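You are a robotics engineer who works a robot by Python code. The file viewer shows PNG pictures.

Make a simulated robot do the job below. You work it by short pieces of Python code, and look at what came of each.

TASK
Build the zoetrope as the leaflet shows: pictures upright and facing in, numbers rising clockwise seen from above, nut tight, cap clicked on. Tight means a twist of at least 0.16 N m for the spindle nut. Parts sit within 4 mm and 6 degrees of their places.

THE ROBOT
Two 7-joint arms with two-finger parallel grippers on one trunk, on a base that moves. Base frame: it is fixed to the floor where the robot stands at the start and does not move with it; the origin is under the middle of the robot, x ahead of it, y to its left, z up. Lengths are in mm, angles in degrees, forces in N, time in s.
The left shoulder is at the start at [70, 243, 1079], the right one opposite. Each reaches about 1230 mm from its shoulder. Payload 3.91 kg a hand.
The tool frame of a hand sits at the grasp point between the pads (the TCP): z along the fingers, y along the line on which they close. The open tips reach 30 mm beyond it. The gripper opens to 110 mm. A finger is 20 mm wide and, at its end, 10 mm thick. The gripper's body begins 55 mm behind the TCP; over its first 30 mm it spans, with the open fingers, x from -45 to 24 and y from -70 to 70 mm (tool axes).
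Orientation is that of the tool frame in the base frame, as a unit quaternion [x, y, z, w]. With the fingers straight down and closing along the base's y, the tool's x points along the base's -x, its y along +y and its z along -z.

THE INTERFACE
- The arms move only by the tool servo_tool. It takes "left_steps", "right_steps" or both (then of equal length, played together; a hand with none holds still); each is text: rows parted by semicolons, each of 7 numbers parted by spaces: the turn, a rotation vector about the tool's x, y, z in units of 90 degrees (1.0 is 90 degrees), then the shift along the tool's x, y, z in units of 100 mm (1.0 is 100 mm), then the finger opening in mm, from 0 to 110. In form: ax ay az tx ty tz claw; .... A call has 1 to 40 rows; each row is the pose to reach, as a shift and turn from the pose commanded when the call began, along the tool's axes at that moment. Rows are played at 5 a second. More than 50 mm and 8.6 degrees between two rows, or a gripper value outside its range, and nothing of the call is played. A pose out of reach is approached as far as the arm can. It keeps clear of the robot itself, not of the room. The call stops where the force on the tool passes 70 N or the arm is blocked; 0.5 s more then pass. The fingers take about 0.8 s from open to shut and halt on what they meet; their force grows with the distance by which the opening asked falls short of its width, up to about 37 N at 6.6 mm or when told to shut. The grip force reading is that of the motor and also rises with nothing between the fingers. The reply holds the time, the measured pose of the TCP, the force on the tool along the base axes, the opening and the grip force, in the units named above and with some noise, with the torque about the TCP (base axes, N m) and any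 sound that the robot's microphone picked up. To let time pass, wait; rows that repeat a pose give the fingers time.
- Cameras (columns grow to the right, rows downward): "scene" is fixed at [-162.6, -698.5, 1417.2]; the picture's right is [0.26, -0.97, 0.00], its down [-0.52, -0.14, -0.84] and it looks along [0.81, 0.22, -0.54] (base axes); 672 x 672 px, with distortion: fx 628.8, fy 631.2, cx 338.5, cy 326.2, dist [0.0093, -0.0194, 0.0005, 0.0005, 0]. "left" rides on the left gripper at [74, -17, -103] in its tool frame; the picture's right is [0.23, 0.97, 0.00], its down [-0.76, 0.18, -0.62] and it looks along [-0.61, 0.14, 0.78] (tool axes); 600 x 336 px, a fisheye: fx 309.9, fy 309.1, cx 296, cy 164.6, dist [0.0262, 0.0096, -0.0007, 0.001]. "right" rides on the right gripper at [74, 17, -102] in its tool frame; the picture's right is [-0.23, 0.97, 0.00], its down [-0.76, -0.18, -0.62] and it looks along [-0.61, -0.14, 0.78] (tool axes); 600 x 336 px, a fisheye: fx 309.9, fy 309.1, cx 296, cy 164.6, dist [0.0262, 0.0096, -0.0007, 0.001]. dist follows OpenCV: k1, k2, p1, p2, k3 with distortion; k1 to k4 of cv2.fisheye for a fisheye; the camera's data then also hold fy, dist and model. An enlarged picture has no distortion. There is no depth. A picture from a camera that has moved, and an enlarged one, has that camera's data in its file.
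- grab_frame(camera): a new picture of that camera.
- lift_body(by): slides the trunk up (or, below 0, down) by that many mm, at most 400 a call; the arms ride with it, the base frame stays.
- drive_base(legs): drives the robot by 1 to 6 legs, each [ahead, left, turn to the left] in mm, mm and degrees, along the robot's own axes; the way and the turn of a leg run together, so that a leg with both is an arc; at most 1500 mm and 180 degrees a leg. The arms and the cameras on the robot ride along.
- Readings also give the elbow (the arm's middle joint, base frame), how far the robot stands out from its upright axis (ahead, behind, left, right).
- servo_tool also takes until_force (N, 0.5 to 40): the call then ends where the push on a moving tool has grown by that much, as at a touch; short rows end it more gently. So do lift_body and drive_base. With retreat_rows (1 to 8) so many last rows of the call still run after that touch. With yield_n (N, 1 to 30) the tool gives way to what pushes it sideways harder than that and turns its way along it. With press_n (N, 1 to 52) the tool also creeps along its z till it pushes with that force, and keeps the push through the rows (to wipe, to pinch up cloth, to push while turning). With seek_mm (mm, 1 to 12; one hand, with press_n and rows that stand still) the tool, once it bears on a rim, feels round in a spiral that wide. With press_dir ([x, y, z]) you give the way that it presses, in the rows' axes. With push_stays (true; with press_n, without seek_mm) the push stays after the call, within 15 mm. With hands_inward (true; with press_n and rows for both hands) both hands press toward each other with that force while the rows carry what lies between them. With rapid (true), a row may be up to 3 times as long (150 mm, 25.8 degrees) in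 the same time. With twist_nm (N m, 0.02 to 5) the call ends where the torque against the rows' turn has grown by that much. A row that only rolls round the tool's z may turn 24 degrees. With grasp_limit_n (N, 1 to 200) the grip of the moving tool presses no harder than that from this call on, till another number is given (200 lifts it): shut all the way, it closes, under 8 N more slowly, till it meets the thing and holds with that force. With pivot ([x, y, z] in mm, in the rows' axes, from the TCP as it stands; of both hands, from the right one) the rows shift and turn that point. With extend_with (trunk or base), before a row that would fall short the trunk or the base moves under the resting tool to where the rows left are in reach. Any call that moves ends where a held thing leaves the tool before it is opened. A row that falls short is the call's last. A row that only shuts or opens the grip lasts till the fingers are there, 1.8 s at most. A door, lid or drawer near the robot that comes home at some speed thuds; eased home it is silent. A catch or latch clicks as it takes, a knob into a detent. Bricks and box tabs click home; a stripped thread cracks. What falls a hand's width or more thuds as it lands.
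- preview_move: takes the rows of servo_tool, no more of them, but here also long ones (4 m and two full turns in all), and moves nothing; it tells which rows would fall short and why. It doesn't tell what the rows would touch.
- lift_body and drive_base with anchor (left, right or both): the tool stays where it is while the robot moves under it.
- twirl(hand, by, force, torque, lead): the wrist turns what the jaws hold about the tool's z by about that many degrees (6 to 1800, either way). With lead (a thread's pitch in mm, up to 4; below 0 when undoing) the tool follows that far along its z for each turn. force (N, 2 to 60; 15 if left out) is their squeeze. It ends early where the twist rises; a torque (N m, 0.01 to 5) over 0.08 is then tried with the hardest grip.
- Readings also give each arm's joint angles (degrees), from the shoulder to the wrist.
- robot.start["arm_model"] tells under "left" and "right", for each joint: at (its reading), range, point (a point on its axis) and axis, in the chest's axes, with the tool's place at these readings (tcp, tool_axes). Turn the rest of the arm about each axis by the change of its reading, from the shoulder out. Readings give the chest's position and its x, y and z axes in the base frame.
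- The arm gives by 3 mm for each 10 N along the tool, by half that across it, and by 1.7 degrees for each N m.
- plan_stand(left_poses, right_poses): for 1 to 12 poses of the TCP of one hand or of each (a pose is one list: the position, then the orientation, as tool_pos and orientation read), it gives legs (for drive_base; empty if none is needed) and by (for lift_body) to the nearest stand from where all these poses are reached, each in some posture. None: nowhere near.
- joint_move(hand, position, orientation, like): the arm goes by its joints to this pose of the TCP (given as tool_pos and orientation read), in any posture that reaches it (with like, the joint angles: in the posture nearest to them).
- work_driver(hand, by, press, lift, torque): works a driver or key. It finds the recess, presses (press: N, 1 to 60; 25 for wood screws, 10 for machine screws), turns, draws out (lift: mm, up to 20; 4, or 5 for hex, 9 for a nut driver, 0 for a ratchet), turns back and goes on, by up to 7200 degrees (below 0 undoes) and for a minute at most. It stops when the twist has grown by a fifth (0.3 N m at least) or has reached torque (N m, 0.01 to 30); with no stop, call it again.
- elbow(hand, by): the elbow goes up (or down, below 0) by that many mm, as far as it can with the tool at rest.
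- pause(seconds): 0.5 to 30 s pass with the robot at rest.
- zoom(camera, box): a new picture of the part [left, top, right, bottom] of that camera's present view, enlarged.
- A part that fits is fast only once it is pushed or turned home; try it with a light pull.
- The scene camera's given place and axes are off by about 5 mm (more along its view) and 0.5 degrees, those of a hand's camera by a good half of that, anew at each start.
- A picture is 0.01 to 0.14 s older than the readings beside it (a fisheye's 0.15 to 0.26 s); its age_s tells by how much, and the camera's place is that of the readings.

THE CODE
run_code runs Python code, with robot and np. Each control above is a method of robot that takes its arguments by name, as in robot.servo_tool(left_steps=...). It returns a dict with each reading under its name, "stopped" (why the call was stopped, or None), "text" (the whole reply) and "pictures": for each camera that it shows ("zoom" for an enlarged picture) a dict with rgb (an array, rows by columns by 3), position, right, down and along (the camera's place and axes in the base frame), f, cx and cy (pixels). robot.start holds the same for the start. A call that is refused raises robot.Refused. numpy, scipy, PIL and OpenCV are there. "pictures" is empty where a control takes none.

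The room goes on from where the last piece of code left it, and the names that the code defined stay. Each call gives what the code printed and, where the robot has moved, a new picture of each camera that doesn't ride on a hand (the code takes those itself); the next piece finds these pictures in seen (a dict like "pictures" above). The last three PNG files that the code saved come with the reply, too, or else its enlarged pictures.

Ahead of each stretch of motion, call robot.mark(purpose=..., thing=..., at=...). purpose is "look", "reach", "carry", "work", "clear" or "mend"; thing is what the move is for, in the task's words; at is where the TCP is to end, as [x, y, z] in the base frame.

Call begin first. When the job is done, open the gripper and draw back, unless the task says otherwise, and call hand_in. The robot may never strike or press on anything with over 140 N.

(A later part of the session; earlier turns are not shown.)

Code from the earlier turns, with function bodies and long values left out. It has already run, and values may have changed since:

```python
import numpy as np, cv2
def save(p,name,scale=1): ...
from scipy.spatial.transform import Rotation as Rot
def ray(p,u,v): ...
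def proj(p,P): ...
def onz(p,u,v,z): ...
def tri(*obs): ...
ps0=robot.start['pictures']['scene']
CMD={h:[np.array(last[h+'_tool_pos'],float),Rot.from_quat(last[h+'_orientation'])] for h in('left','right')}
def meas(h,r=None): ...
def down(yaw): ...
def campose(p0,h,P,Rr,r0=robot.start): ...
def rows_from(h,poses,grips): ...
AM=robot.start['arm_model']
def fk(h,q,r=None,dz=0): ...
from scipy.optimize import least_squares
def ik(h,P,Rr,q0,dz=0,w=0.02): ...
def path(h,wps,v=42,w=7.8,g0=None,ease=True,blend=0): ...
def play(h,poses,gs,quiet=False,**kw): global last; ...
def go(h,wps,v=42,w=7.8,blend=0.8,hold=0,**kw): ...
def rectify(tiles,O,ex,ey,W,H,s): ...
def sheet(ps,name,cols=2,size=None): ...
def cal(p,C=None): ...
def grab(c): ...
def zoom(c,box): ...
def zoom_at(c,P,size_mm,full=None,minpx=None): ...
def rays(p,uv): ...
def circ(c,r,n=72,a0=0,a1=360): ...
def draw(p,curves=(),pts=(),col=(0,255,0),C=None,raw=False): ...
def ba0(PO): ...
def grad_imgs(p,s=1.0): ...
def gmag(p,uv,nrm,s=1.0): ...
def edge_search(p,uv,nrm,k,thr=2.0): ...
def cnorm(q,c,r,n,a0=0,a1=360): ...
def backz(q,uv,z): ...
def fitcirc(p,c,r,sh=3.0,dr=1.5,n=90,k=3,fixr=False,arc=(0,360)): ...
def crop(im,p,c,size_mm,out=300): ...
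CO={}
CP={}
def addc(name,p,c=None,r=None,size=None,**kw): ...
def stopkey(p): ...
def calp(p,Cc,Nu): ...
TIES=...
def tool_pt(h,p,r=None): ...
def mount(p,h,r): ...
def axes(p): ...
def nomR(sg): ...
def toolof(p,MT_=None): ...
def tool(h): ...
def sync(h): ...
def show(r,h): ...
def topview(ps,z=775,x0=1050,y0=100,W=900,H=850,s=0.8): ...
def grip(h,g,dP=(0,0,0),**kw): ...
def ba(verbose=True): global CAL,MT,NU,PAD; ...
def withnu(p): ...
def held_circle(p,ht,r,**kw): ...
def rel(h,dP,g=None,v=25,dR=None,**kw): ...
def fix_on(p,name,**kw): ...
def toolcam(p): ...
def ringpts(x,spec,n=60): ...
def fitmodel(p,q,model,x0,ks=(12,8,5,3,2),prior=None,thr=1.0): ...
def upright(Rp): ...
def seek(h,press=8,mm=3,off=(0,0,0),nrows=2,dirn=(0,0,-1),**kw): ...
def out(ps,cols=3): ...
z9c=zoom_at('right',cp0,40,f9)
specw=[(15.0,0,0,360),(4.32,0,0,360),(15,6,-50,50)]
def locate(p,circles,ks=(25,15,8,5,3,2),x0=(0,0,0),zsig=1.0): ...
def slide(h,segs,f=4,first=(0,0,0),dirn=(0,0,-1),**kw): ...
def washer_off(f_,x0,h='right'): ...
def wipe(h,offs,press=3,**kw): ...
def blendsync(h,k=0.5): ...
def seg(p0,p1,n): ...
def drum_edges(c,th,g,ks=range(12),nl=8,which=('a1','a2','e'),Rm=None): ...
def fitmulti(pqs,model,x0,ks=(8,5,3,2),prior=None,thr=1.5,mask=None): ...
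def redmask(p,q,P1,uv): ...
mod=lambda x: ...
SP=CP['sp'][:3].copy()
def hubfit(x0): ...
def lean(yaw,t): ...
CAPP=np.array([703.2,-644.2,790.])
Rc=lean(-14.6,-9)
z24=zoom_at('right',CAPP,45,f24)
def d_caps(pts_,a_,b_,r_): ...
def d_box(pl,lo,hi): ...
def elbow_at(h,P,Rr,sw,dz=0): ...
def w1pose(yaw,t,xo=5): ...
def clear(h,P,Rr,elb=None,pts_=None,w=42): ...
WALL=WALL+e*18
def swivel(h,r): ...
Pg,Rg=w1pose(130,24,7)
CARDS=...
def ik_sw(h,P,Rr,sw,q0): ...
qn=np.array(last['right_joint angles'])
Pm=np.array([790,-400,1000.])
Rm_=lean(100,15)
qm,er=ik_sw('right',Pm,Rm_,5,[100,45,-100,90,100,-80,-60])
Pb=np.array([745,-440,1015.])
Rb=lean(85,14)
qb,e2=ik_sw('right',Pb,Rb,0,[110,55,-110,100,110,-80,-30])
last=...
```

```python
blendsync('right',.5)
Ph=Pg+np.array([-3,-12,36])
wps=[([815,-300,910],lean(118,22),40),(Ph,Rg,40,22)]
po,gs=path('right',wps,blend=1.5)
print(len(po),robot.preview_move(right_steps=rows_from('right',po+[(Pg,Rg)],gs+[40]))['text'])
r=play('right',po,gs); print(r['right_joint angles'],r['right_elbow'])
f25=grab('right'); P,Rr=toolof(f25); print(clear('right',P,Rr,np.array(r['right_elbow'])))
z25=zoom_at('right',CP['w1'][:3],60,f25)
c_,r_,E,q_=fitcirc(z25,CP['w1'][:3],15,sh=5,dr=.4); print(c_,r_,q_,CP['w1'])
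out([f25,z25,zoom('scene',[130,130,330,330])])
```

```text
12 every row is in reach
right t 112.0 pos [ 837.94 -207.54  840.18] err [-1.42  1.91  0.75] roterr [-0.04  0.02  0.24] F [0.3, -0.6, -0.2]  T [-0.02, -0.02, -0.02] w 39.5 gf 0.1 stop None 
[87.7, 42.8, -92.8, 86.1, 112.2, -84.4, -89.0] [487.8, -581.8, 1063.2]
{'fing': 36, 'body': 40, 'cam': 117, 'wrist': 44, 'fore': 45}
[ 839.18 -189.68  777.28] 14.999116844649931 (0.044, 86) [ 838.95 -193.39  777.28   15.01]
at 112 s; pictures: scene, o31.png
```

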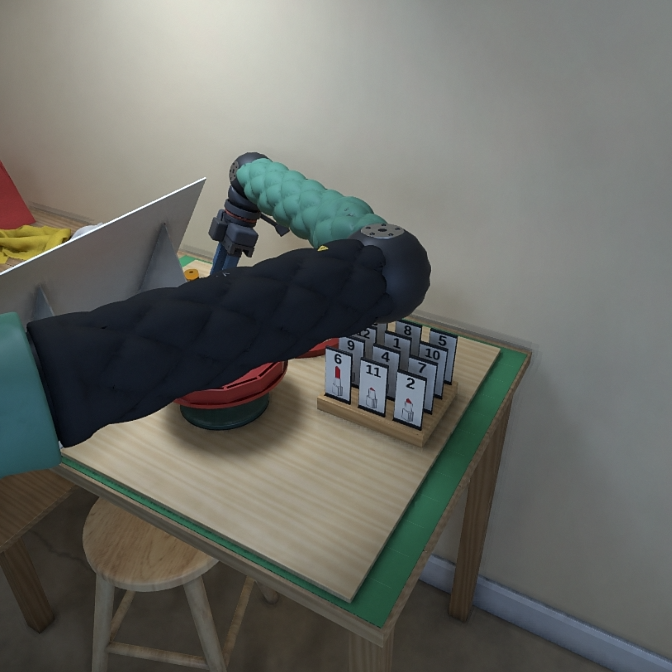

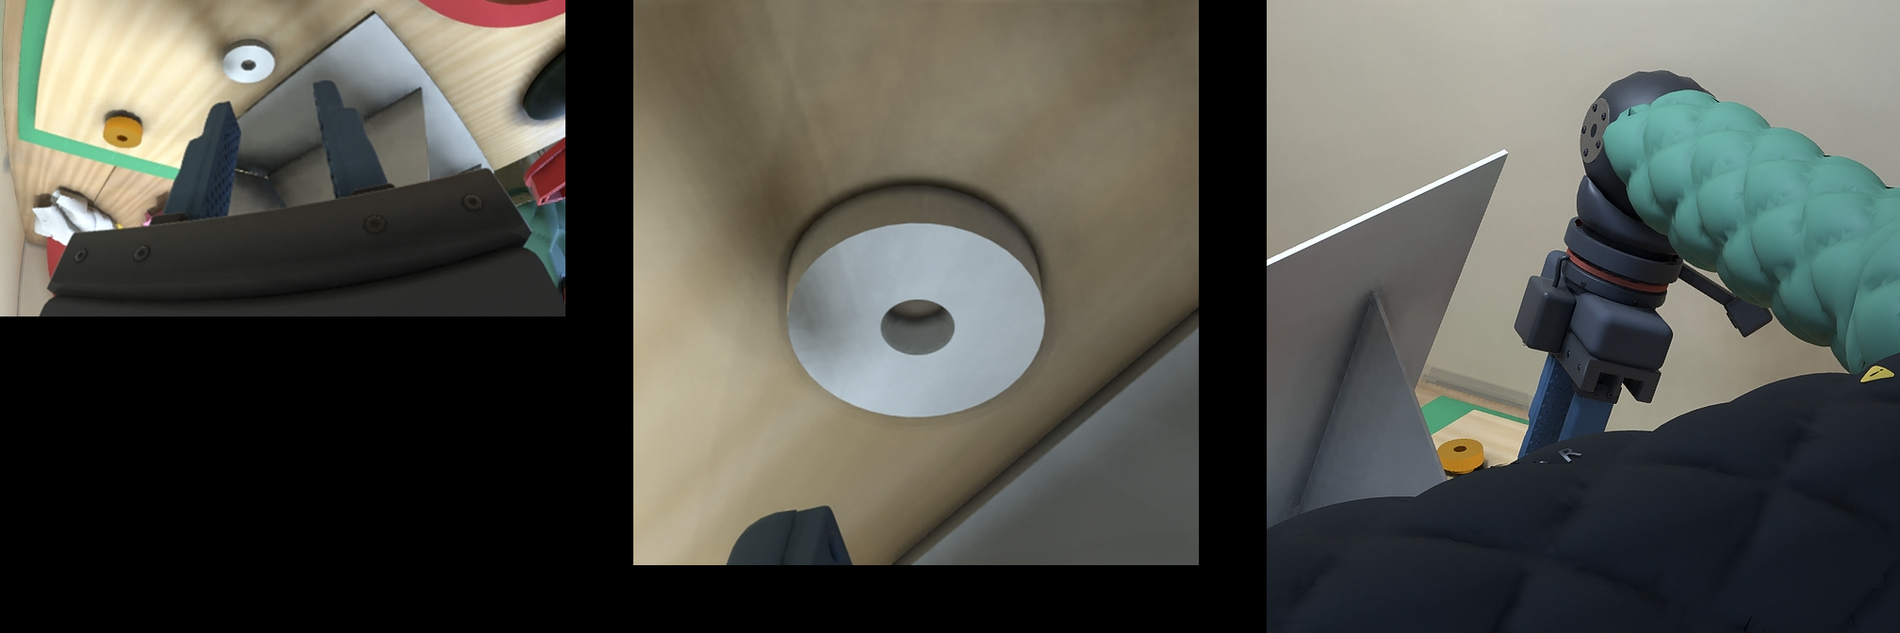

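```python
z25n=zoom_at('right',CP['nut'][:3],60,f25); addc('w1',z25,sh=5); addc('nut',z25n,sh=6)
def tiltpts(x,spec,R0,n=60):
    Rm=R0*Rot.from_rotvec([x[3],x[4],0],degrees=True); o=[]
    for r_,dz,a0,a1 in spec:
        m=max(8,int(n*(a1-a0)/360)); o.append((x[:3]+Rm.apply(circ([0,0,dz],r_,m,a0,a1)),x[:3]+Rm.apply(circ([0,0,dz],r_,m,a0+.1,a1+.1))))
    return np.vstack([a_[0] for a_ in o]),np.vstack([a_[1] for a_ in o])
R24=Rot.from_euler('y',24,degrees=True)
def partfit(h,x0,spec,R0=Rot.identity(),size=50,ks=(20,12,8,5,3,2),f_=None):
    f_=f_ or grab(h); P,Rr=toolof(f_); z_=zoom_at(h,P+Rr.apply(x0[:3]),size,f_); q=toolcam(z_)
    x,q_=fitmodel(z_,q,lambda x:tiltpts(x,spec,R0),x0,ks=ks); Rp=R0*Rot.from_rotvec([x[3],x[4],0],degrees=True)
    print('part in tool',x,q_,'tilt in base',-upright(Rr*Rp).as_rotvec(degrees=True)[:2])
    return x,Rp,draw(q,[tiltpts(x,spec,R0)[0]],raw=True),f_
want=Rg.inv().apply(CP['w1'][:3]-Pg); print('want top centre in tool',want)
xw,Rp,im,_=partfit('right',np.r_[Rr.inv().apply(c_-P),0,0],specw,R24,f_=f25)
d=Rr.apply(xw[:3])-Rg.apply(want)+[0,0,2.5]; print(d)
r=rel('right',d,g=38,v=12)
xw,Rp,im2,f26=partfit('right',np.r_[want+Rg.inv().apply([0,0,-2.5]),0,0],specw,R24,ks=(30,20,12,8,5,3,2))
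P,Rr=toolof(f26); d=Rr.apply(xw[:3])-Rg.apply(want); print('still to go',d)
out([im,im2,f26])
```

```text
w1 right [ 839.19 -189.69  777.28] 15.0 (0.043, 86)
nut right [903.66 -99.87 786.21] 14.83 (0.072, 64)
want top centre in tool [ 5.79 -0.   26.05]
part in tool [ 13.7  -12.59  63.06   0.41  -0.05] (0.27, 135, 136) tilt in base [ 0.27 -0.27]
[  4.52  14.05 -34.54]
right t 114.1 pos [ 842.36 -195.67  804.41] err [-1.52 -0.27 -0.49] roterr [-0.05  0.37  0.06] F [0.5, 0.1, 0.7]  T [-0.02, 0.02, 0.01] w 38.1 gf 0.1 stop None 
part in tool [ 6.    1.16 27.27  0.44  0.04] (0.28, 130, 136) tilt in base [0.21 0.01]
still to go [-1.26 -0.54 -1.17]
at 114 s; pictures: scene, o32.png
```

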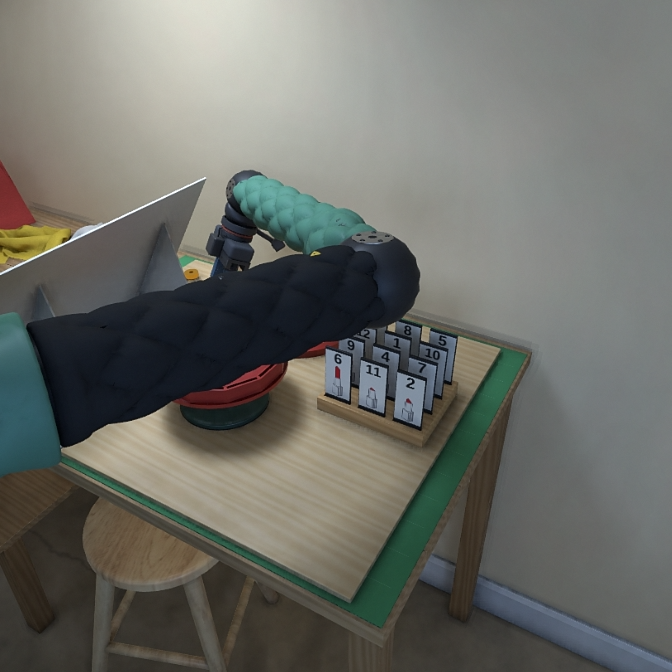

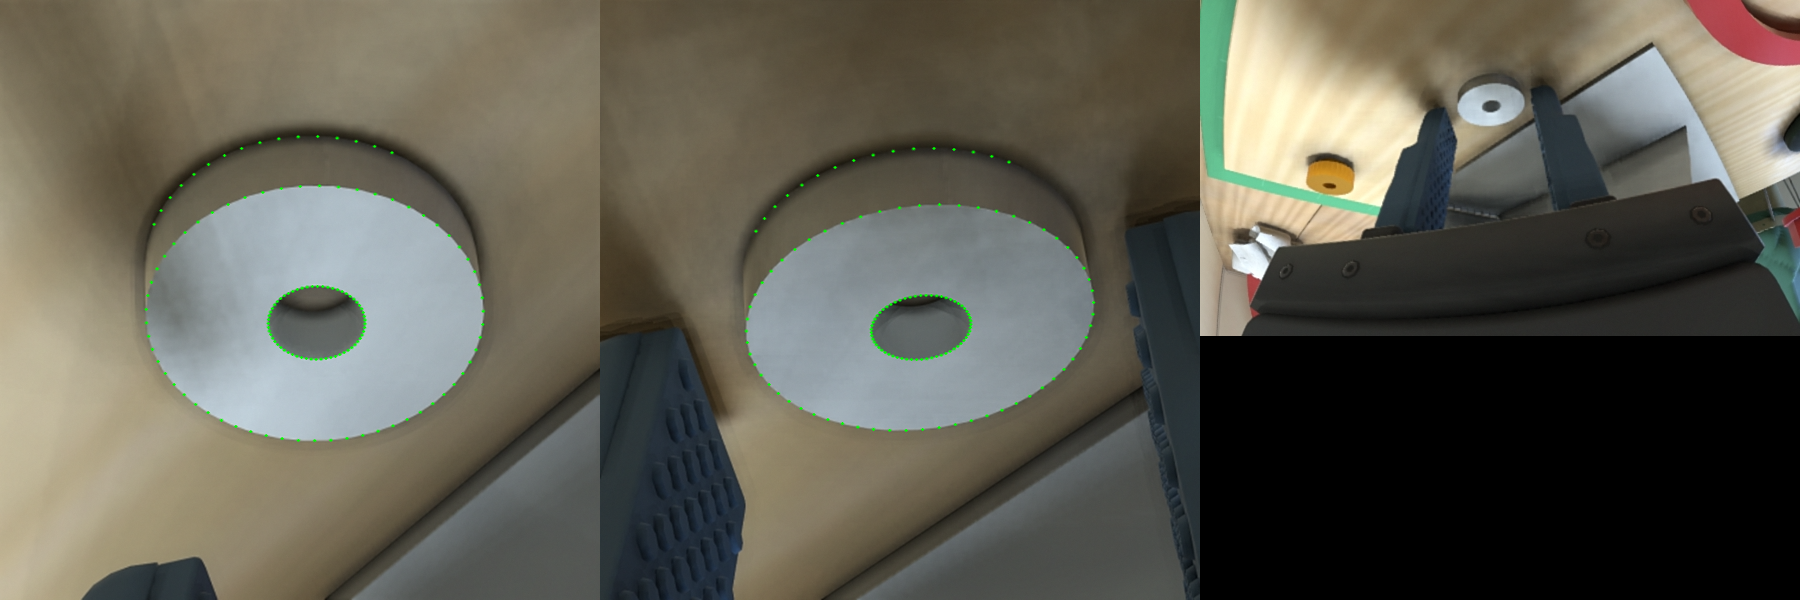

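```python
P0_,R0_=CMD['right']; d=d+[0,0,-.3]
r=play('right',[(P0_+d,R0_)]*3,[35,34,0])
xw,Rp,im,f26=partfit('right',np.r_[want,0,0],specw,R24)
ims=[im]
if 25<r['right_width']<31 and abs(xw[3])<3 and abs(xw[4])<3:
    blendsync('right',.4); P0_=CMD['right'][0]
    Rs=lean(75,24); hb=xw[:3]+Rp.apply([0,0,6]); T=SP+[0,0,28]-Rs.apply(hb)
    robot.mark(purpose='carry',thing='second washer',at=(T-[0,0,56]).round().tolist())
    r=go('right',[(P0_+[-2,-8,30],Rg,0,14),([800,-290,930],lean(120,24),0,30),(T+[30,0,35],lean(80,24),0,35),(T+[0,0,20],Rs,0,20),(T,Rs,0,12)],blend=1); print(r['right_joint angles'],r['right_elbow'])
    xw,Rp,im,f27=partfit('right',xw,specw,R24); z27=zoom_at('right',SP-[0,0,15],50,f27); ims+=[im,z27]
out(ims)
```

```text
right t 115.2 pos [ 841.68 -196.01  803.71] err [-0.93 -0.07  0.29] roterr [ 0.14  0.07 -0.  ] F [0.2, -0.3, 2.0] [0.49, -0.14, 1.56] T [-0.01, -0.03, -0.01] w 28.0 gf 37.5 stop None 
part in tool [ 5.51 -0.15 26.07  0.12  0.08] (0.3, 131, 136) tilt in base [ 0.15 -0.08]
right t 119.9 pos [ 548.12 -338.22  958.19] err [1.34 0.36 0.32] roterr [0.02 0.2  0.25] F [1.2, -0.2, -0.4]  T [-0.02, -0.02, 0.01] w 28.0 gf 37.3 stop None 
[98.8, 82.3, -91.9, 132.8, 105.6, -72.5, -25.9] [178.4, -773.0, 1093.7]
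part in tool [ 5.48 -0.1  26.11  0.07  0.02] (0.29, 130, 136) tilt in base [-0.02  0.14]
at 120 s; pictures: scene, o33.png
```

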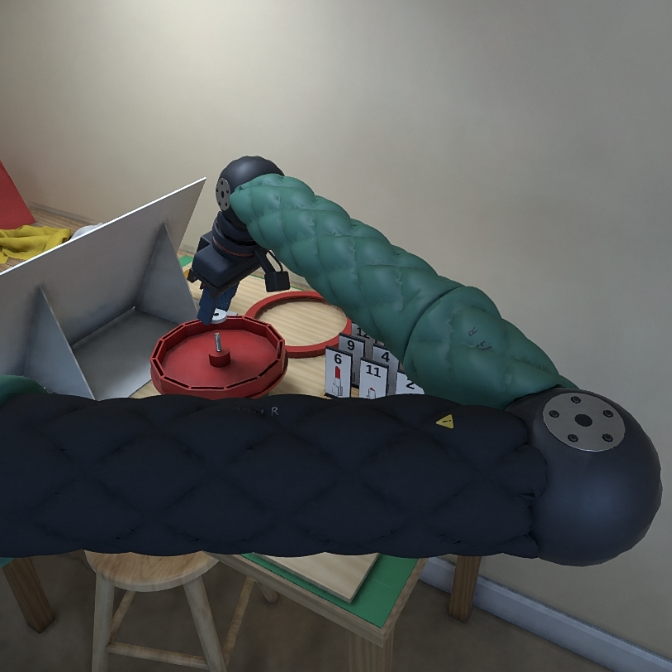

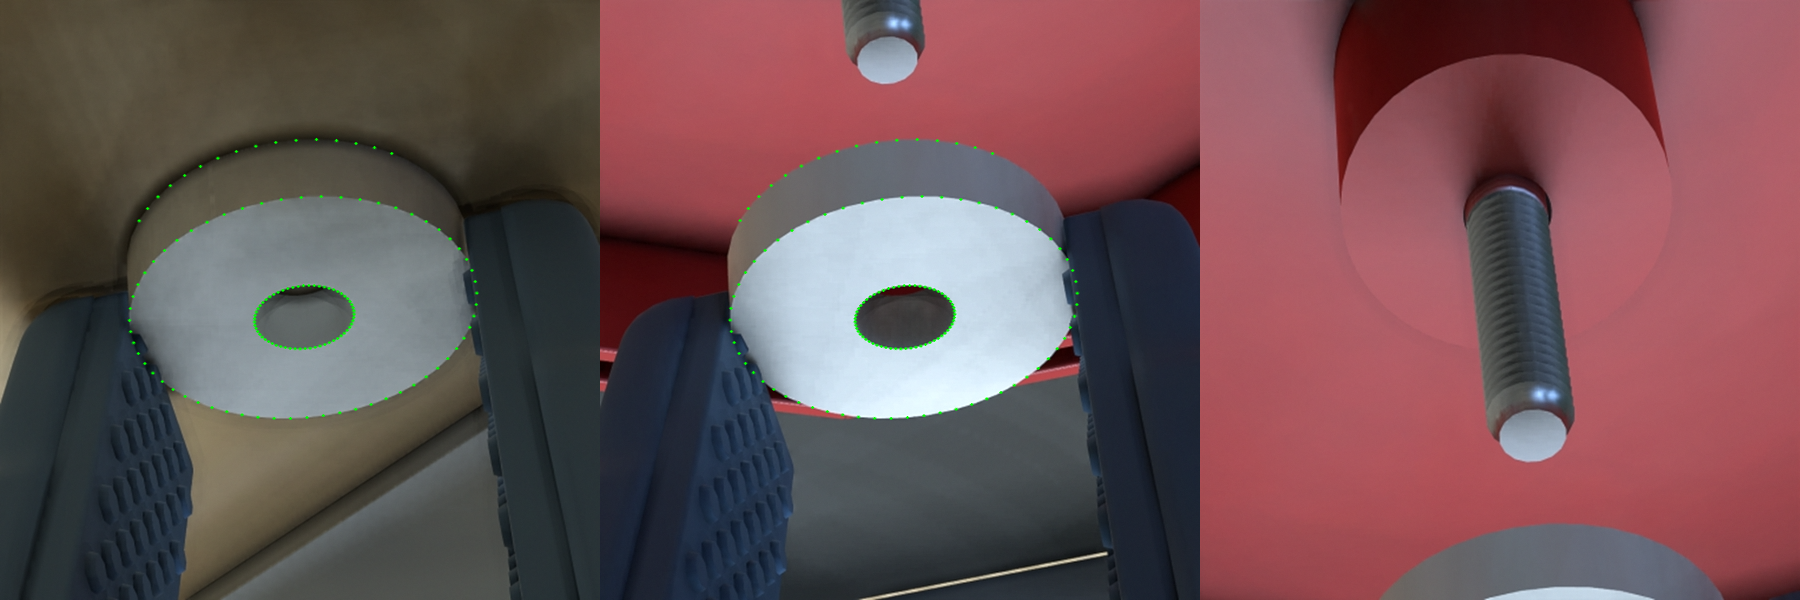

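```python
def fuse(hp,hand_pts,scene_pts,sig=1.5):
    """hand_pts: (seen point on its ray, true point); scene_pts: (seen point on its ray, point in tool). Returns the tool's pose"""
    P,Rr=toolof(hp); o=cal(hp)['position']; os_=cal(ps0)['position']; A_=[np.eye(3)/sig]; b_=[np.zeros(3)]
    for seen_,true_ in hand_pts:
        u=(seen_-o)/np.linalg.norm(seen_-o); M=(np.eye(3)-np.outer(u,u))/0.15; A_.append(M); b_.append(M@(true_-o))
    for seen_,pt in scene_pts:
        u=(seen_-os_)/np.linalg.norm(seen_-os_); M=(np.eye(3)-np.outer(u,u))/0.25; A_.append(M); b_.append(M@(seen_-P-Rr.apply(pt)))
    A_=np.vstack(A_); b_=np.concatenate(b_); dl=np.linalg.lstsq(A_,b_,rcond=None)[0]
    print('shift',dl,'res',np.abs(A_@dl-b_).max().round(1)); return P+dl,Rr
HUB=np.array([*SP[:2],868.0])
fs=grab('scene'); P,Rr=toolof(f27); zsw=zoom_at('scene',SP+[0,0,10],100,fs)
cw,rw,Ew,q1=fitcirc(zsw,P+Rr.apply(xw[:3]),15,sh=4,fixr=True); cs,_,Es,q2=fitcirc(z27,SP,2.96,sh=4,fixr=True); ct,_,Et,q3=fitcirc(zsw,SP,2.96,sh=.7,fixr=True); print(q1,q2,q3,'scene tip',ct-SP)
P,Rr=fuse(f27,[(cs,SP)],[(cw,xw[:3])])
hb=xw[:3]+Rp.apply([0,0,6]); d=SP+[0,0,3]-(P+Rr.apply(hb)); print(d)
r=rel('right',d,v=10)
f28=grab('right'); P,Rr=toolof(f28); zsw2=zoom_at('scene',SP+[0,0,10],100,fs); z28=zoom_at('right',SP-[0,0,15],55,f28)
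cw,rw,Ew2,q1=fitcirc(zsw2,P+Rr.apply(xw[:3]),15,sh=4,fixr=True); ch,_,Eh,q2=fitcirc(z28,HUB,15.92,sh=3,fixr=True); ch0=fitcirc(z27,HUB,15.92,sh=4,fixr=True)[0]; print(q1,q2,'hub-tip earlier',ch0-cs)
P,Rr=fuse(f28,[(ch,HUB)],[(cw,xw[:3])]); print('bore-tip',P+Rr.apply(hb)-SP)
out([draw(zsw,pts=np.vstack([Ew,Et])),draw(zsw2,pts=Ew2),draw(z28,pts=Eh)])
```

```text
(0.088, 38) (0.036, 90) (0.077, 82) scene tip [0.05 0.19 0.  ]
shift [-0.8  -2.45 -1.37] res 1.6
[ -0.36   2.02 -23.93]
right t 121.0 pos [ 546.27 -336.98  932.86] err [-0.14 -0.42 -1.07] roterr [-0.04  0.23  0.26] F [0.3, 0.5, 0.2]  T [0.0, 0.0, -0.02] w 28.0 gf 36.9 stop None 
(0.091, 40) (0.058, 34) hub-tip earlier [ -0.17  -0.06 -29.81]
shift [ 1.02 -0.13  0.24] res 4.2
bore-tip [0.32 1.51 3.2 ]
at 121 s; pictures: scene, o34.png
```

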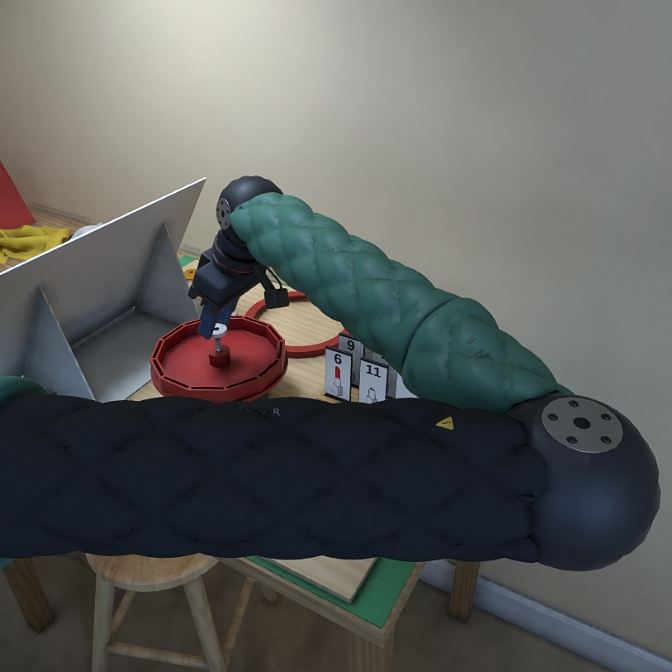

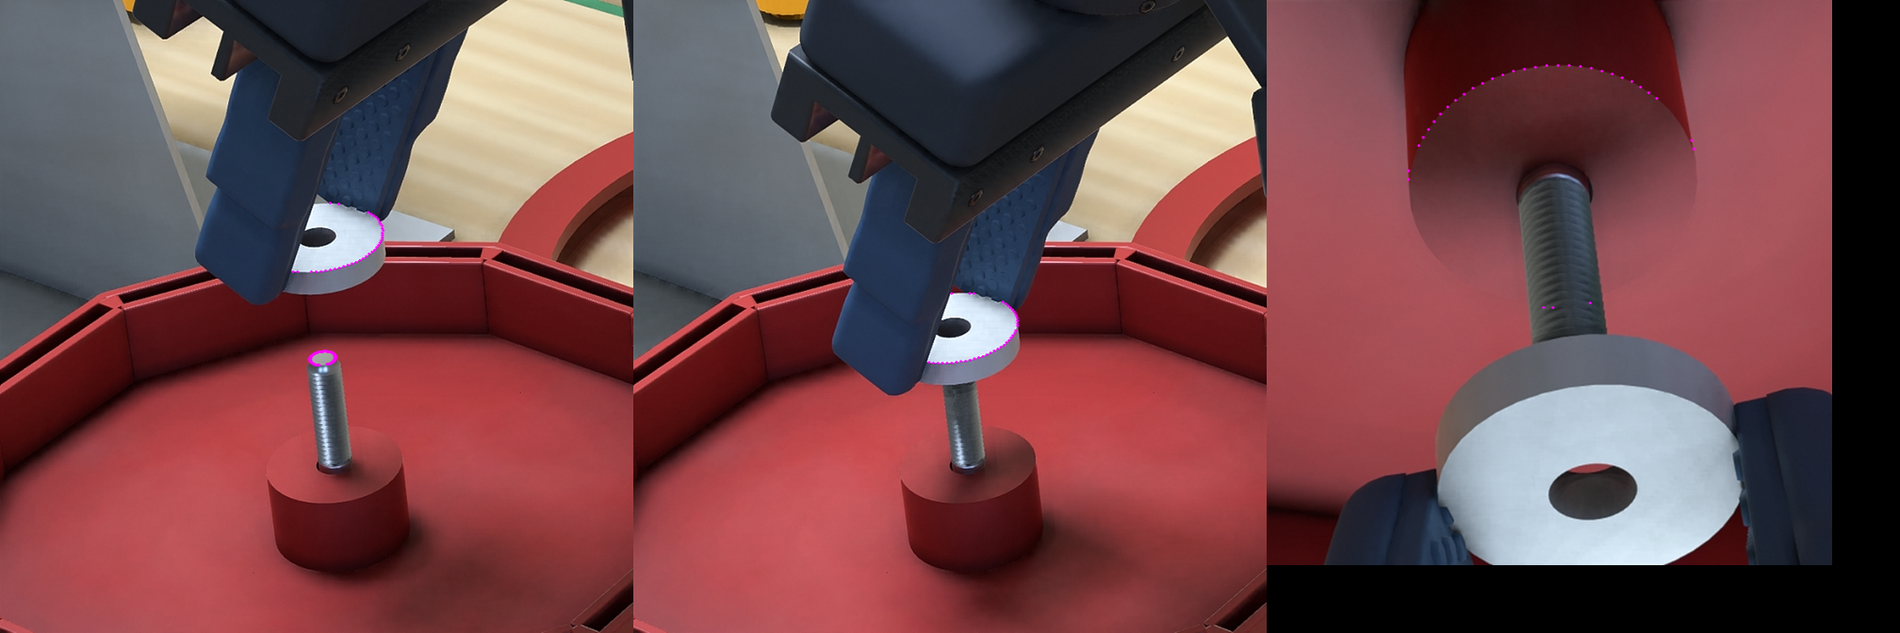

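```python
r=rel('right',[-0.3,-1.5,-1.5],v=3)
P,Rr=tool('right'); zsw2=zoom_at('scene',SP+[0,0,10],100,fs); cw,rw,Ew2,q1=fitcirc(zsw2,[*SP[:2],SP[2]+7.7],15,sh=3,fixr=True); print(cw-SP)
r=seek('right',5,2.5)
xw,Rp,im,f29=partfit('right',xw,specw,R24); P,Rr=toolof(f29); print('washer bottom',P+Rr.apply(xw[:3]+Rp.apply([0,0,6])))
out([im,zoom_at('scene',SP,100,fs)],2)
```

```text
right t 121.7 pos [ 545.53 -338.57  932.3 ] err [-0.58 -0.51 -0.14] roterr [-0.08  0.09  0.2 ] F [-0.6, 0.1, 0.1]  T [0.02, -0.02, 0.0] w 28.0 gf 37.1 stop None 
[-0.15 -0.83  7.7 ]
right t 129.2 pos [ 547.29 -337.54  901.99] err [  1.18   0.52 -30.45] roterr [0.64 0.33 0.24] F [-0.5, -0.5, 0.0] [-0.05, 0.36, 1.89] T [-0.01, -0.02, -0.01] w 28.0 gf 37.1 stop stopped in row 2 (right hand): it sank and bears again, or is held from two sides; the commanded pose is now the measured one ['stopped in row 2 (right hand): it sank and bears again, or is held from two sides; the commanded pose is now the measured one']
part in tool [ 5.53 -0.09 26.04  0.07 -0.03] (0.38, 113, 136) tilt in base [0.65 0.25]
washer bottom [ 548.61 -331.85  870.01]
at 129 s; pictures: scene, o35.png
```

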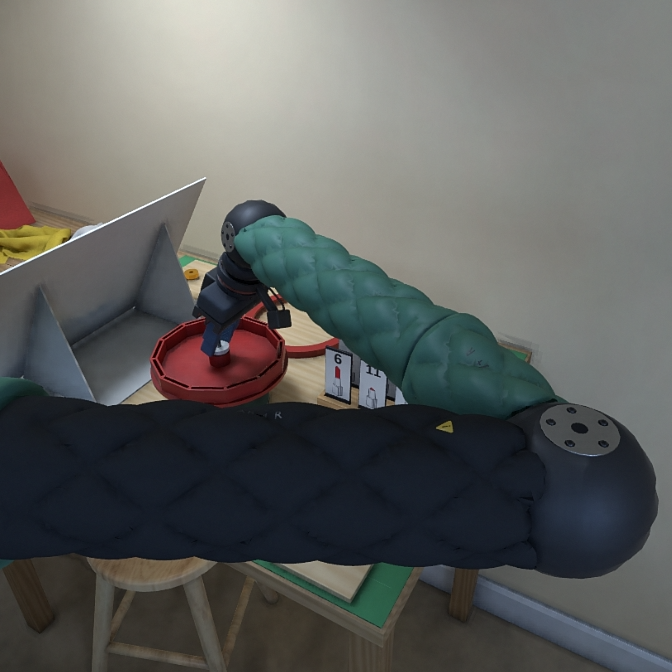

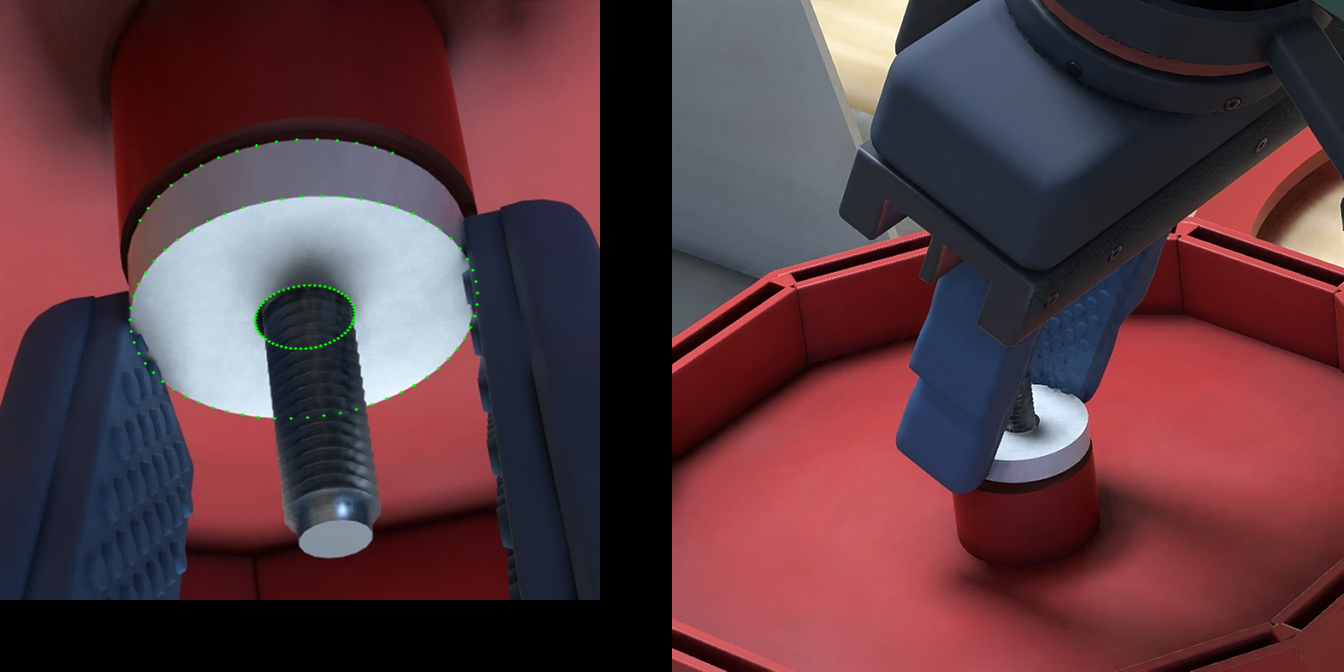

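```python
P0_,R0_=CMD['right']
robot.mark(purpose='clear',thing='second washer',at=(P0_+[0,0,55]).round().tolist())
po,gs=path('right',[(P0_+[-3,-10,55],R0_,44,20)],g0=42)
r=play('right',[(P0_,R0_)]+po,[42]+gs)
f30=grab('right'); z30=zoom_at('right',SP-[0,0,18],50,f30); zs30=zoom_at('scene',SP-[0,0,15],100,fs)
print(fitcirc(zs30,[*SP[:2],874],15,sh=3,fixr=True)[0])
out([z30,zs30],2)
```

```text
right t 131.3 pos [ 544.05 -347.89  956.7 ] err [-0.24 -0.34 -0.29] roterr [-0.3   0.08 -0.02] F [-0.4, -0.2, -0.1]  T [-0.02, 0.01, -0.02] w 49.1 gf 0.2 stop None 
[ 551.19 -332.2   874.  ]
at 131 s; pictures: scene, o36.png
```

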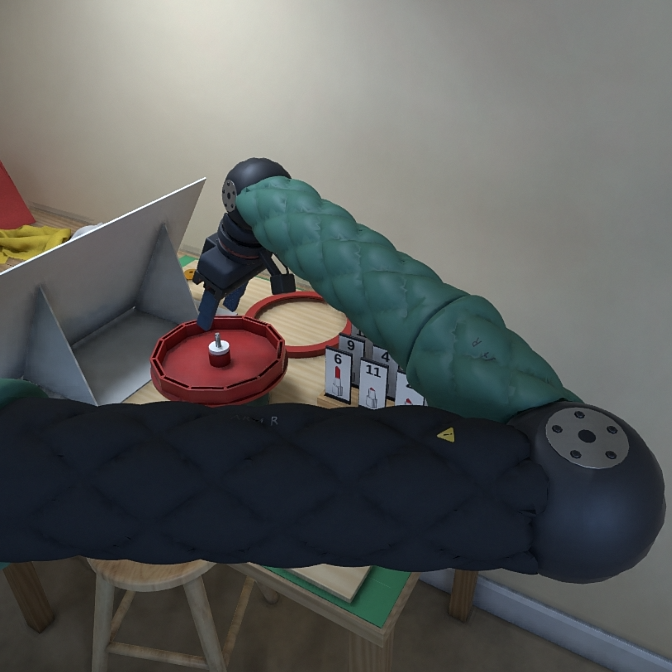

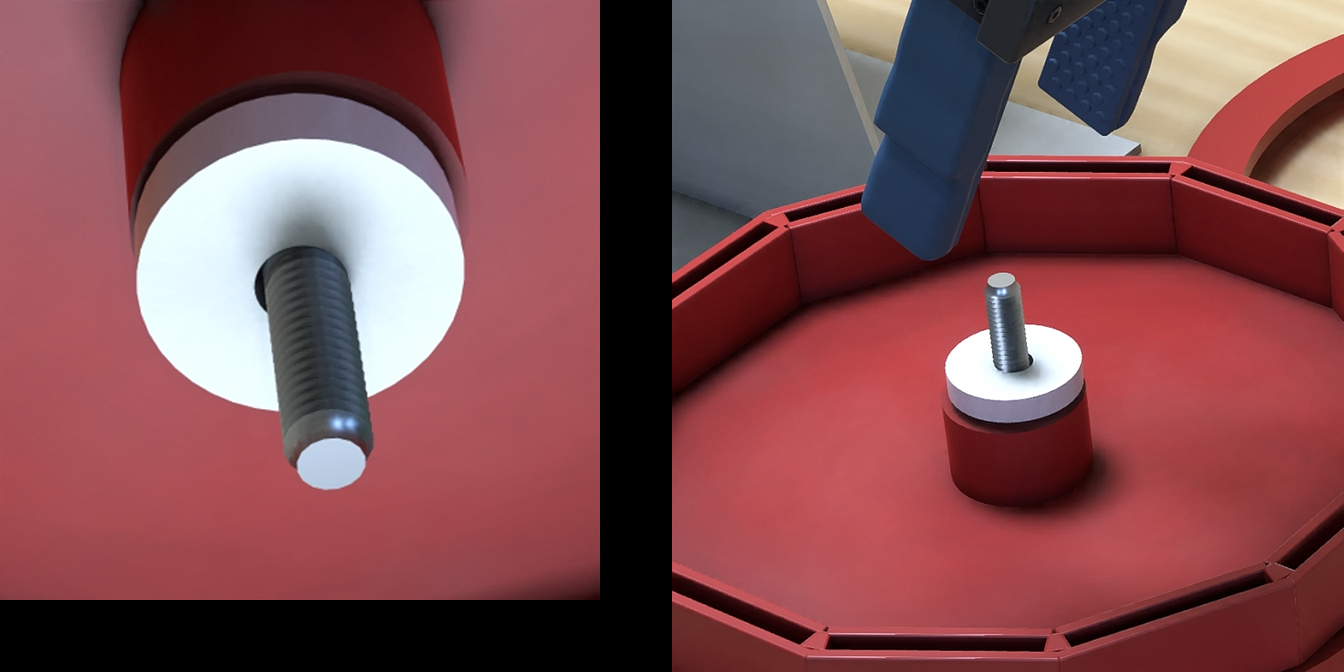

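```python
def tri2(pa,ca,pb,cb):
    A_=np.zeros((3,3)); b_=np.zeros(3)
    for p,c in((pa,ca),(pb,cb)):
        o=cal(p)['position']; u=(c-o)/np.linalg.norm(c-o); M=np.eye(3)-np.outer(u,u); A_+=M; b_+=M@o
    return np.linalg.solve(A_,b_)
def wash_state(zh,zs_):
    a1=fitcirc(zh,[*SP[:2],875.5],15,sh=4,fixr=True)[0]; a2=fitcirc(zs_,[*SP[:2],875.5],15,sh=3,fixr=True)[0]
    t1=fitcirc(zh,SP,2.96,sh=4,fixr=True)[0]; t2=fitcirc(zs_,SP,2.96,sh=.7,fixr=True)[0]
    W=tri2(zh,a1,zs_,a2); T_=tri2(zh,t1,zs_,t2); print('washer top - tip',W-T_,'tip',T_); return W-T_,t1
dw,t1=wash_state(z30,zs30)
P,Rr=toolof(z30); xw2,Rp2,im,_=partfit('right',np.r_[Rr.inv().apply(t1+dw-P),0,0],specw,R24,f_=f30,ks=(8,5,3,2))
```

```text
washer top - tip [  0.52  -0.38 -22.03] tip [ 548.03 -333.36  897.95]
part in tool [19.54 -1.5  80.71  0.03  0.07] (0.29, 114, 136) tilt in base [0.26 0.4 ]
at 131 s; pictures: 373_zoom.png
```

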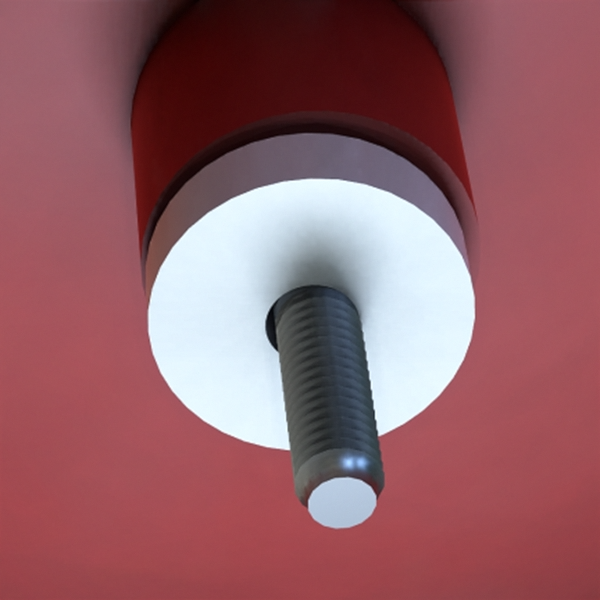

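```python
_path=path
def path(h,wps,v=42,w=7.8,g0=None,ease=True,blend=0):
    # the opening is set in steps (a waypoint's value holds on the way to it), never ramped
    tag=[(x[0],x[1],float(i+1))+tuple(x[3:]) for i,x in enumerate(wps)]
    po,ix=_path(h,tag,v=v,w=w,g0=0.,ease=ease,blend=blend)
    return po,[float(wps[min(max(int(np.ceil(i-1e-9))-1,0),len(wps)-1)][2]) for i in ix]
P,Rr=toolof(z30); P=P+SP-t1; ux=Rr.apply([1,0,0]); ux[2]=0; ux/=np.linalg.norm(ux); uy=Rr.apply([0,1,0])
corner=np.array([*SP[:2],875.8+2.0])+4.5*ux-10*uy
d=corner-(P+Rr.apply([9.65,-17,30])); print(d)
robot.mark(purpose='work',thing='second washer',at=(P+d).round().tolist())
r=go('right',[(CMD['right'][0]+d*[1,1,.55],CMD['right'][1],34,18),(CMD['right'][0]+d,CMD['right'][1],34,10)])
zsa=zoom_at('scene',SP-[0,0,15],100,fs)
u_=np.array([-0.81,0.59])
r=wipe('right',[(0,0)]*3+[tuple(u_*t) for t in np.linspace(.3,2.0,6)],3)
zsb=zoom_at('scene',SP-[0,0,15],100,fs); zhb=zoom_at('right',SP-[0,0,18],55)
print(fitcirc(zsb,[*SP[:2],874],15,sh=3,fixr=True)[0])
out([zsa,zsb,zhb])
```

```text
[ -4.6    8.42 -47.53]
right t 132.8 pos [ 540.01 -339.33  910.42] err [ 0.33 -0.21  0.96] roterr [-0.24  0.19  0.1 ] F [0.9, 0.6, -0.2]  T [0.0, 0.01, -0.01] w 34.0 gf 0.1 stop None 
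right t 134.8 pos [ 539.42 -338.58  905.83] err [ 1.35 -0.64 -3.64] roterr [-0.37 -0.12 -0.17] F [1.1, -0.4, 3.0]  T [-0.07, -0.08, -0.01] w 34.1 gf 0.3 stop None 
dz -2.5
[ 547.89 -332.83  874.  ]
at 135 s; pictures: scene, o37.png
```

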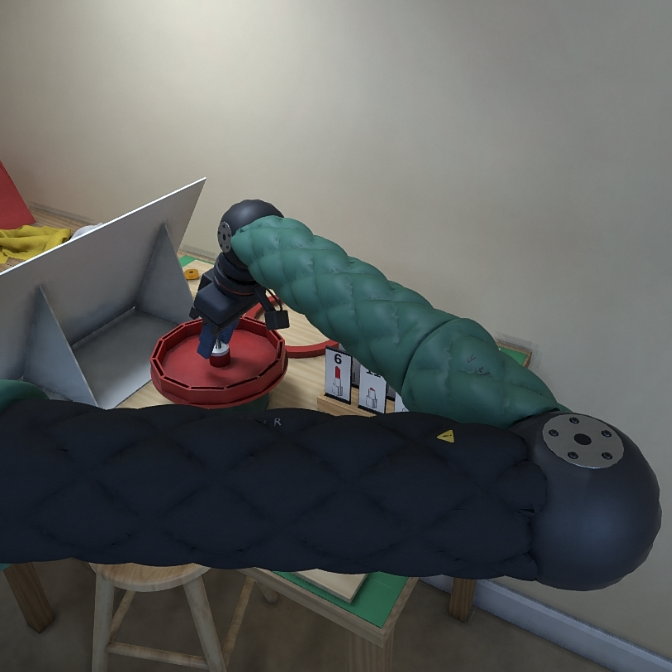

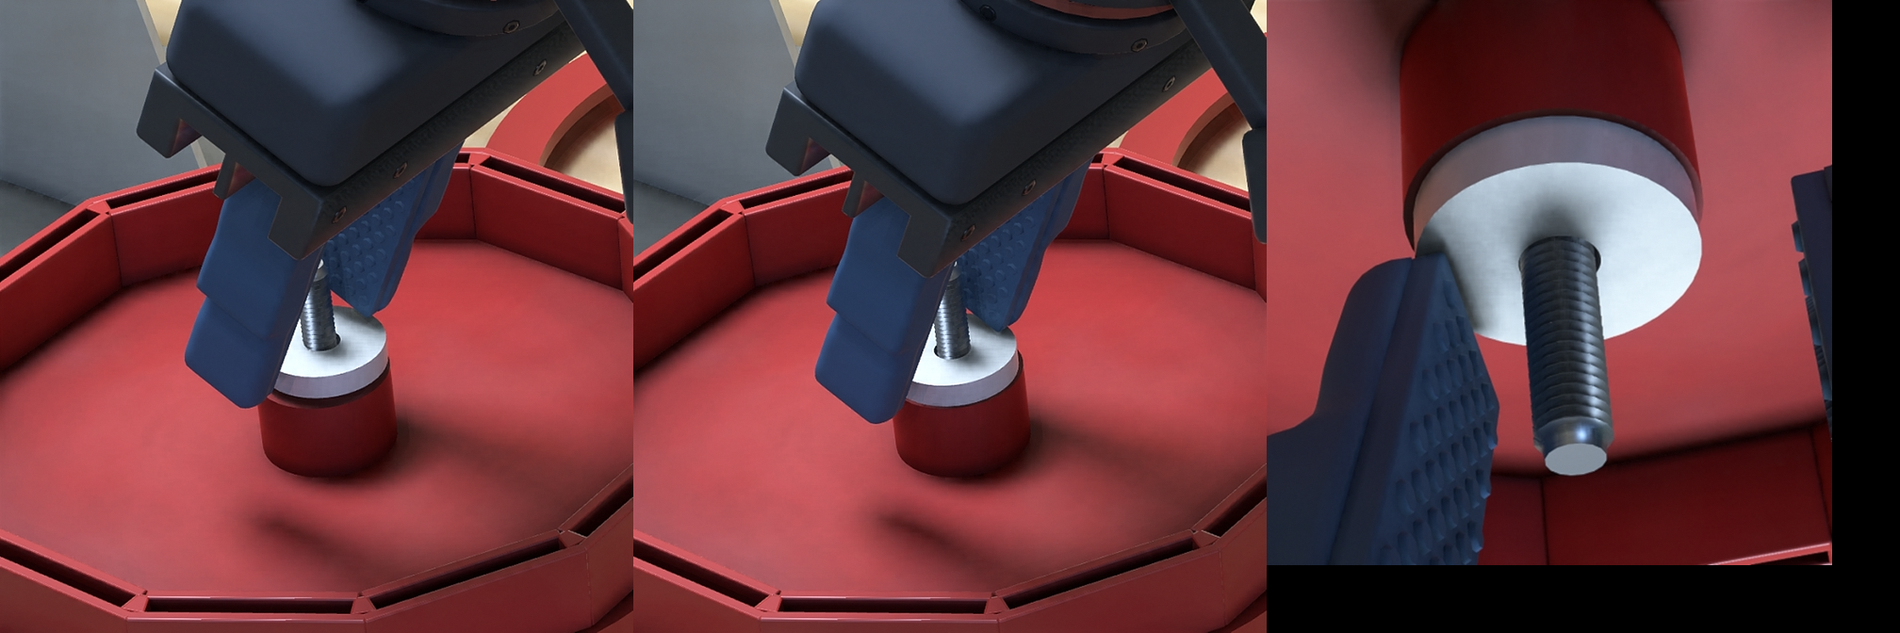

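```python
ims=[]
ims.append(addc('captop',z24,CAPP,5.3,sh=3,dr=.8)); ims.append(addc('captop',z9c,CAPP,CP['captop'][3],sh=3,dr=.4))
ims.append(addc('capsh',z24,CAPP-[0,0,5],10,sh=3,dr=.8)); ims.append(addc('capsh',z9c,CAPP-[0,0,5],CP['capsh'][3],sh=3,dr=.4))
TIES.append(lambda c,p:(c['captop'][:2]-c['capsh'][:2])/.1)
z24r=None
addc('sp',z27,sh=4,dr=.2); addc('sp',z30,sh=4,dr=.2)
ba(); out(ims,4)
```

```text
captop right [ 702.57 -647.    790.  ] 4.52 (0.038, 86)
captop right [ 702.8  -644.07  790.  ] 4.56 (0.047, 80)
capsh right [ 702.2  -646.94  785.  ] 9.46 (0.068, 37)
capsh right [ 703.01 -644.4   785.  ] 8.93 (0.046, 77)
sp right [ 549.75 -329.37  897.81] 2.99 (0.023, 90)
sp right [ 548.02 -333.45  897.81] 2.96 (0.025, 90)
CAL [[ 4.47  0.53  8.86 -0.1   0.18 -0.07]
 [-1.57 -0.75  0.31 -0.07  0.01  0.43]
 [ 1.3  -0.3   6.71  0.    0.35  0.2 ]] 
sd [[1.87 1.24 1.71 0.05 0.09 0.07]
 [1.12 0.88 0.97 0.13 0.15 0.09]
 [0.55 0.73 0.76 0.09 0.09 0.09]] rms 0.4747014970611755 MT {'left': array([  73.92,  -17.67, -102.5 ]), 'right': array([  73.46,   16.41, -102.07])} PAD [ 9.66  0.9  29.94]
nuis rms [0.49 0.75 1.28 0.05 0.06 0.06]
blue [ 822.84 -541.27  786.07   11.96] [0.7  0.64 1.17 0.06]
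w2 [ 807.64 -624.9   777.77   15.  ] [0.73 0.75 1.03 0.05]
w1 [ 838.7  -192.04  777.73   14.98] [0.81 0.7  1.02 0.05]
nut [ 903.05 -102.72  786.26   14.74] [1.01 0.95 1.1  0.06]
hub [ 407.42 -527.69  797.57   15.95] [0.8  0.88 1.33 0.07]
sp [ 547.97 -332.04  898.04    2.97] [0.58 0.65 1.04 0.02]
ringo [ 786.66 -380.36  785.76  105.45] [0.69 0.57 0.99 0.21]
ringi [ 786.66 -380.36  785.76   87.94] [0.69 0.57 0.99 0.18]
boss [ 548.03 -332.05  822.1    10.99] [0.59 0.65 1.13 0.05]
captop [ 704.91 -647.22  775.26    4.75] [2.05 2.6  9.57 0.16]
capsh [ 704.64 -647.2   771.5     9.56] [2.04 2.59 9.7  0.31]
at 135 s; pictures: o38.png
```

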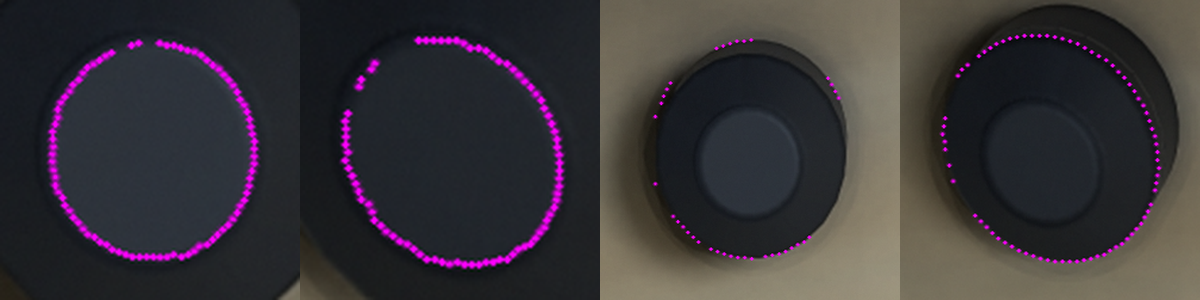

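```python
for k in('captop','capsh'): CO.pop(k); CP.pop(k)
TIES.pop(); ba(False); SP=CP['sp'][:3].copy(); ZB=CP['boss'][2]; ZT=CP['w2'][2]-6; print(SP,ZT)
CAPP=np.array([702.8,-644.5,ZT+13]); Rc=lean(-14.6,-12)
blendsync('right',.6); P0_,R0_=CMD['right']
Pcg=np.array([*CAPP[:2],ZT+3])-Rc.apply([0,0,30]); print(Pcg)
robot.mark(purpose='reach',thing='cap',at=Pcg.round().tolist())
wps=[(P0_+[0,-4,50],R0_,34,22),([660,-560,965],lean(5,-2),34),(Pcg+[6,-2,125],Rc,34,35),(Pcg+[0,0,42],Rc,34,22)]
po,gs=path('right',wps,blend=1)
print([min(clear('right',P,Rr,None,CARDS,w=34).values()) for P,Rr in po+[(Pcg,Rc)]],clear('right',Pcg,Rc,None,CARDS,w=34))
print(robot.preview_move(right_steps=rows_from('right',po+[(Pcg,Rc)],gs+[34]))['text'])
r=play('right',po,gs); print(r['right_joint angles'],r['right_elbow'])
f31=grab('right'); z31=zoom_at('right',CAPP-[0,0,5],35,f31)
out([f31,z31],2)
```

```text
[ 547.96 -332.05  898.1 ] 771.7326139053573
[ 708.84 -646.07  804.08]
[94, 107, 118, 127, 105, 84, 66, 52, 45, 46, 47, 49, 47, 39, 30, 27, 28, 27, 26, 28, 29, 15] {'fing': 37, 'body': 28, 'cam': 15, 'wrist': 31}
every row is in reach
right t 139.6 pos [ 710.04 -644.31  842.  ] err [ 1.2   1.76 -4.08] roterr [-0.16  0.24  0.3 ] F [-0.1, -0.8, 0.1]  T [0.0, 0.0, 0.04] w 34.0 gf 0.0 stop None 
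[89.6, 74.2, -94.0, 90.1, 95.7, -95.8, 30.3] [251.5, -753.6, 1075.6]
at 140 s; pictures: scene, o39.png
```

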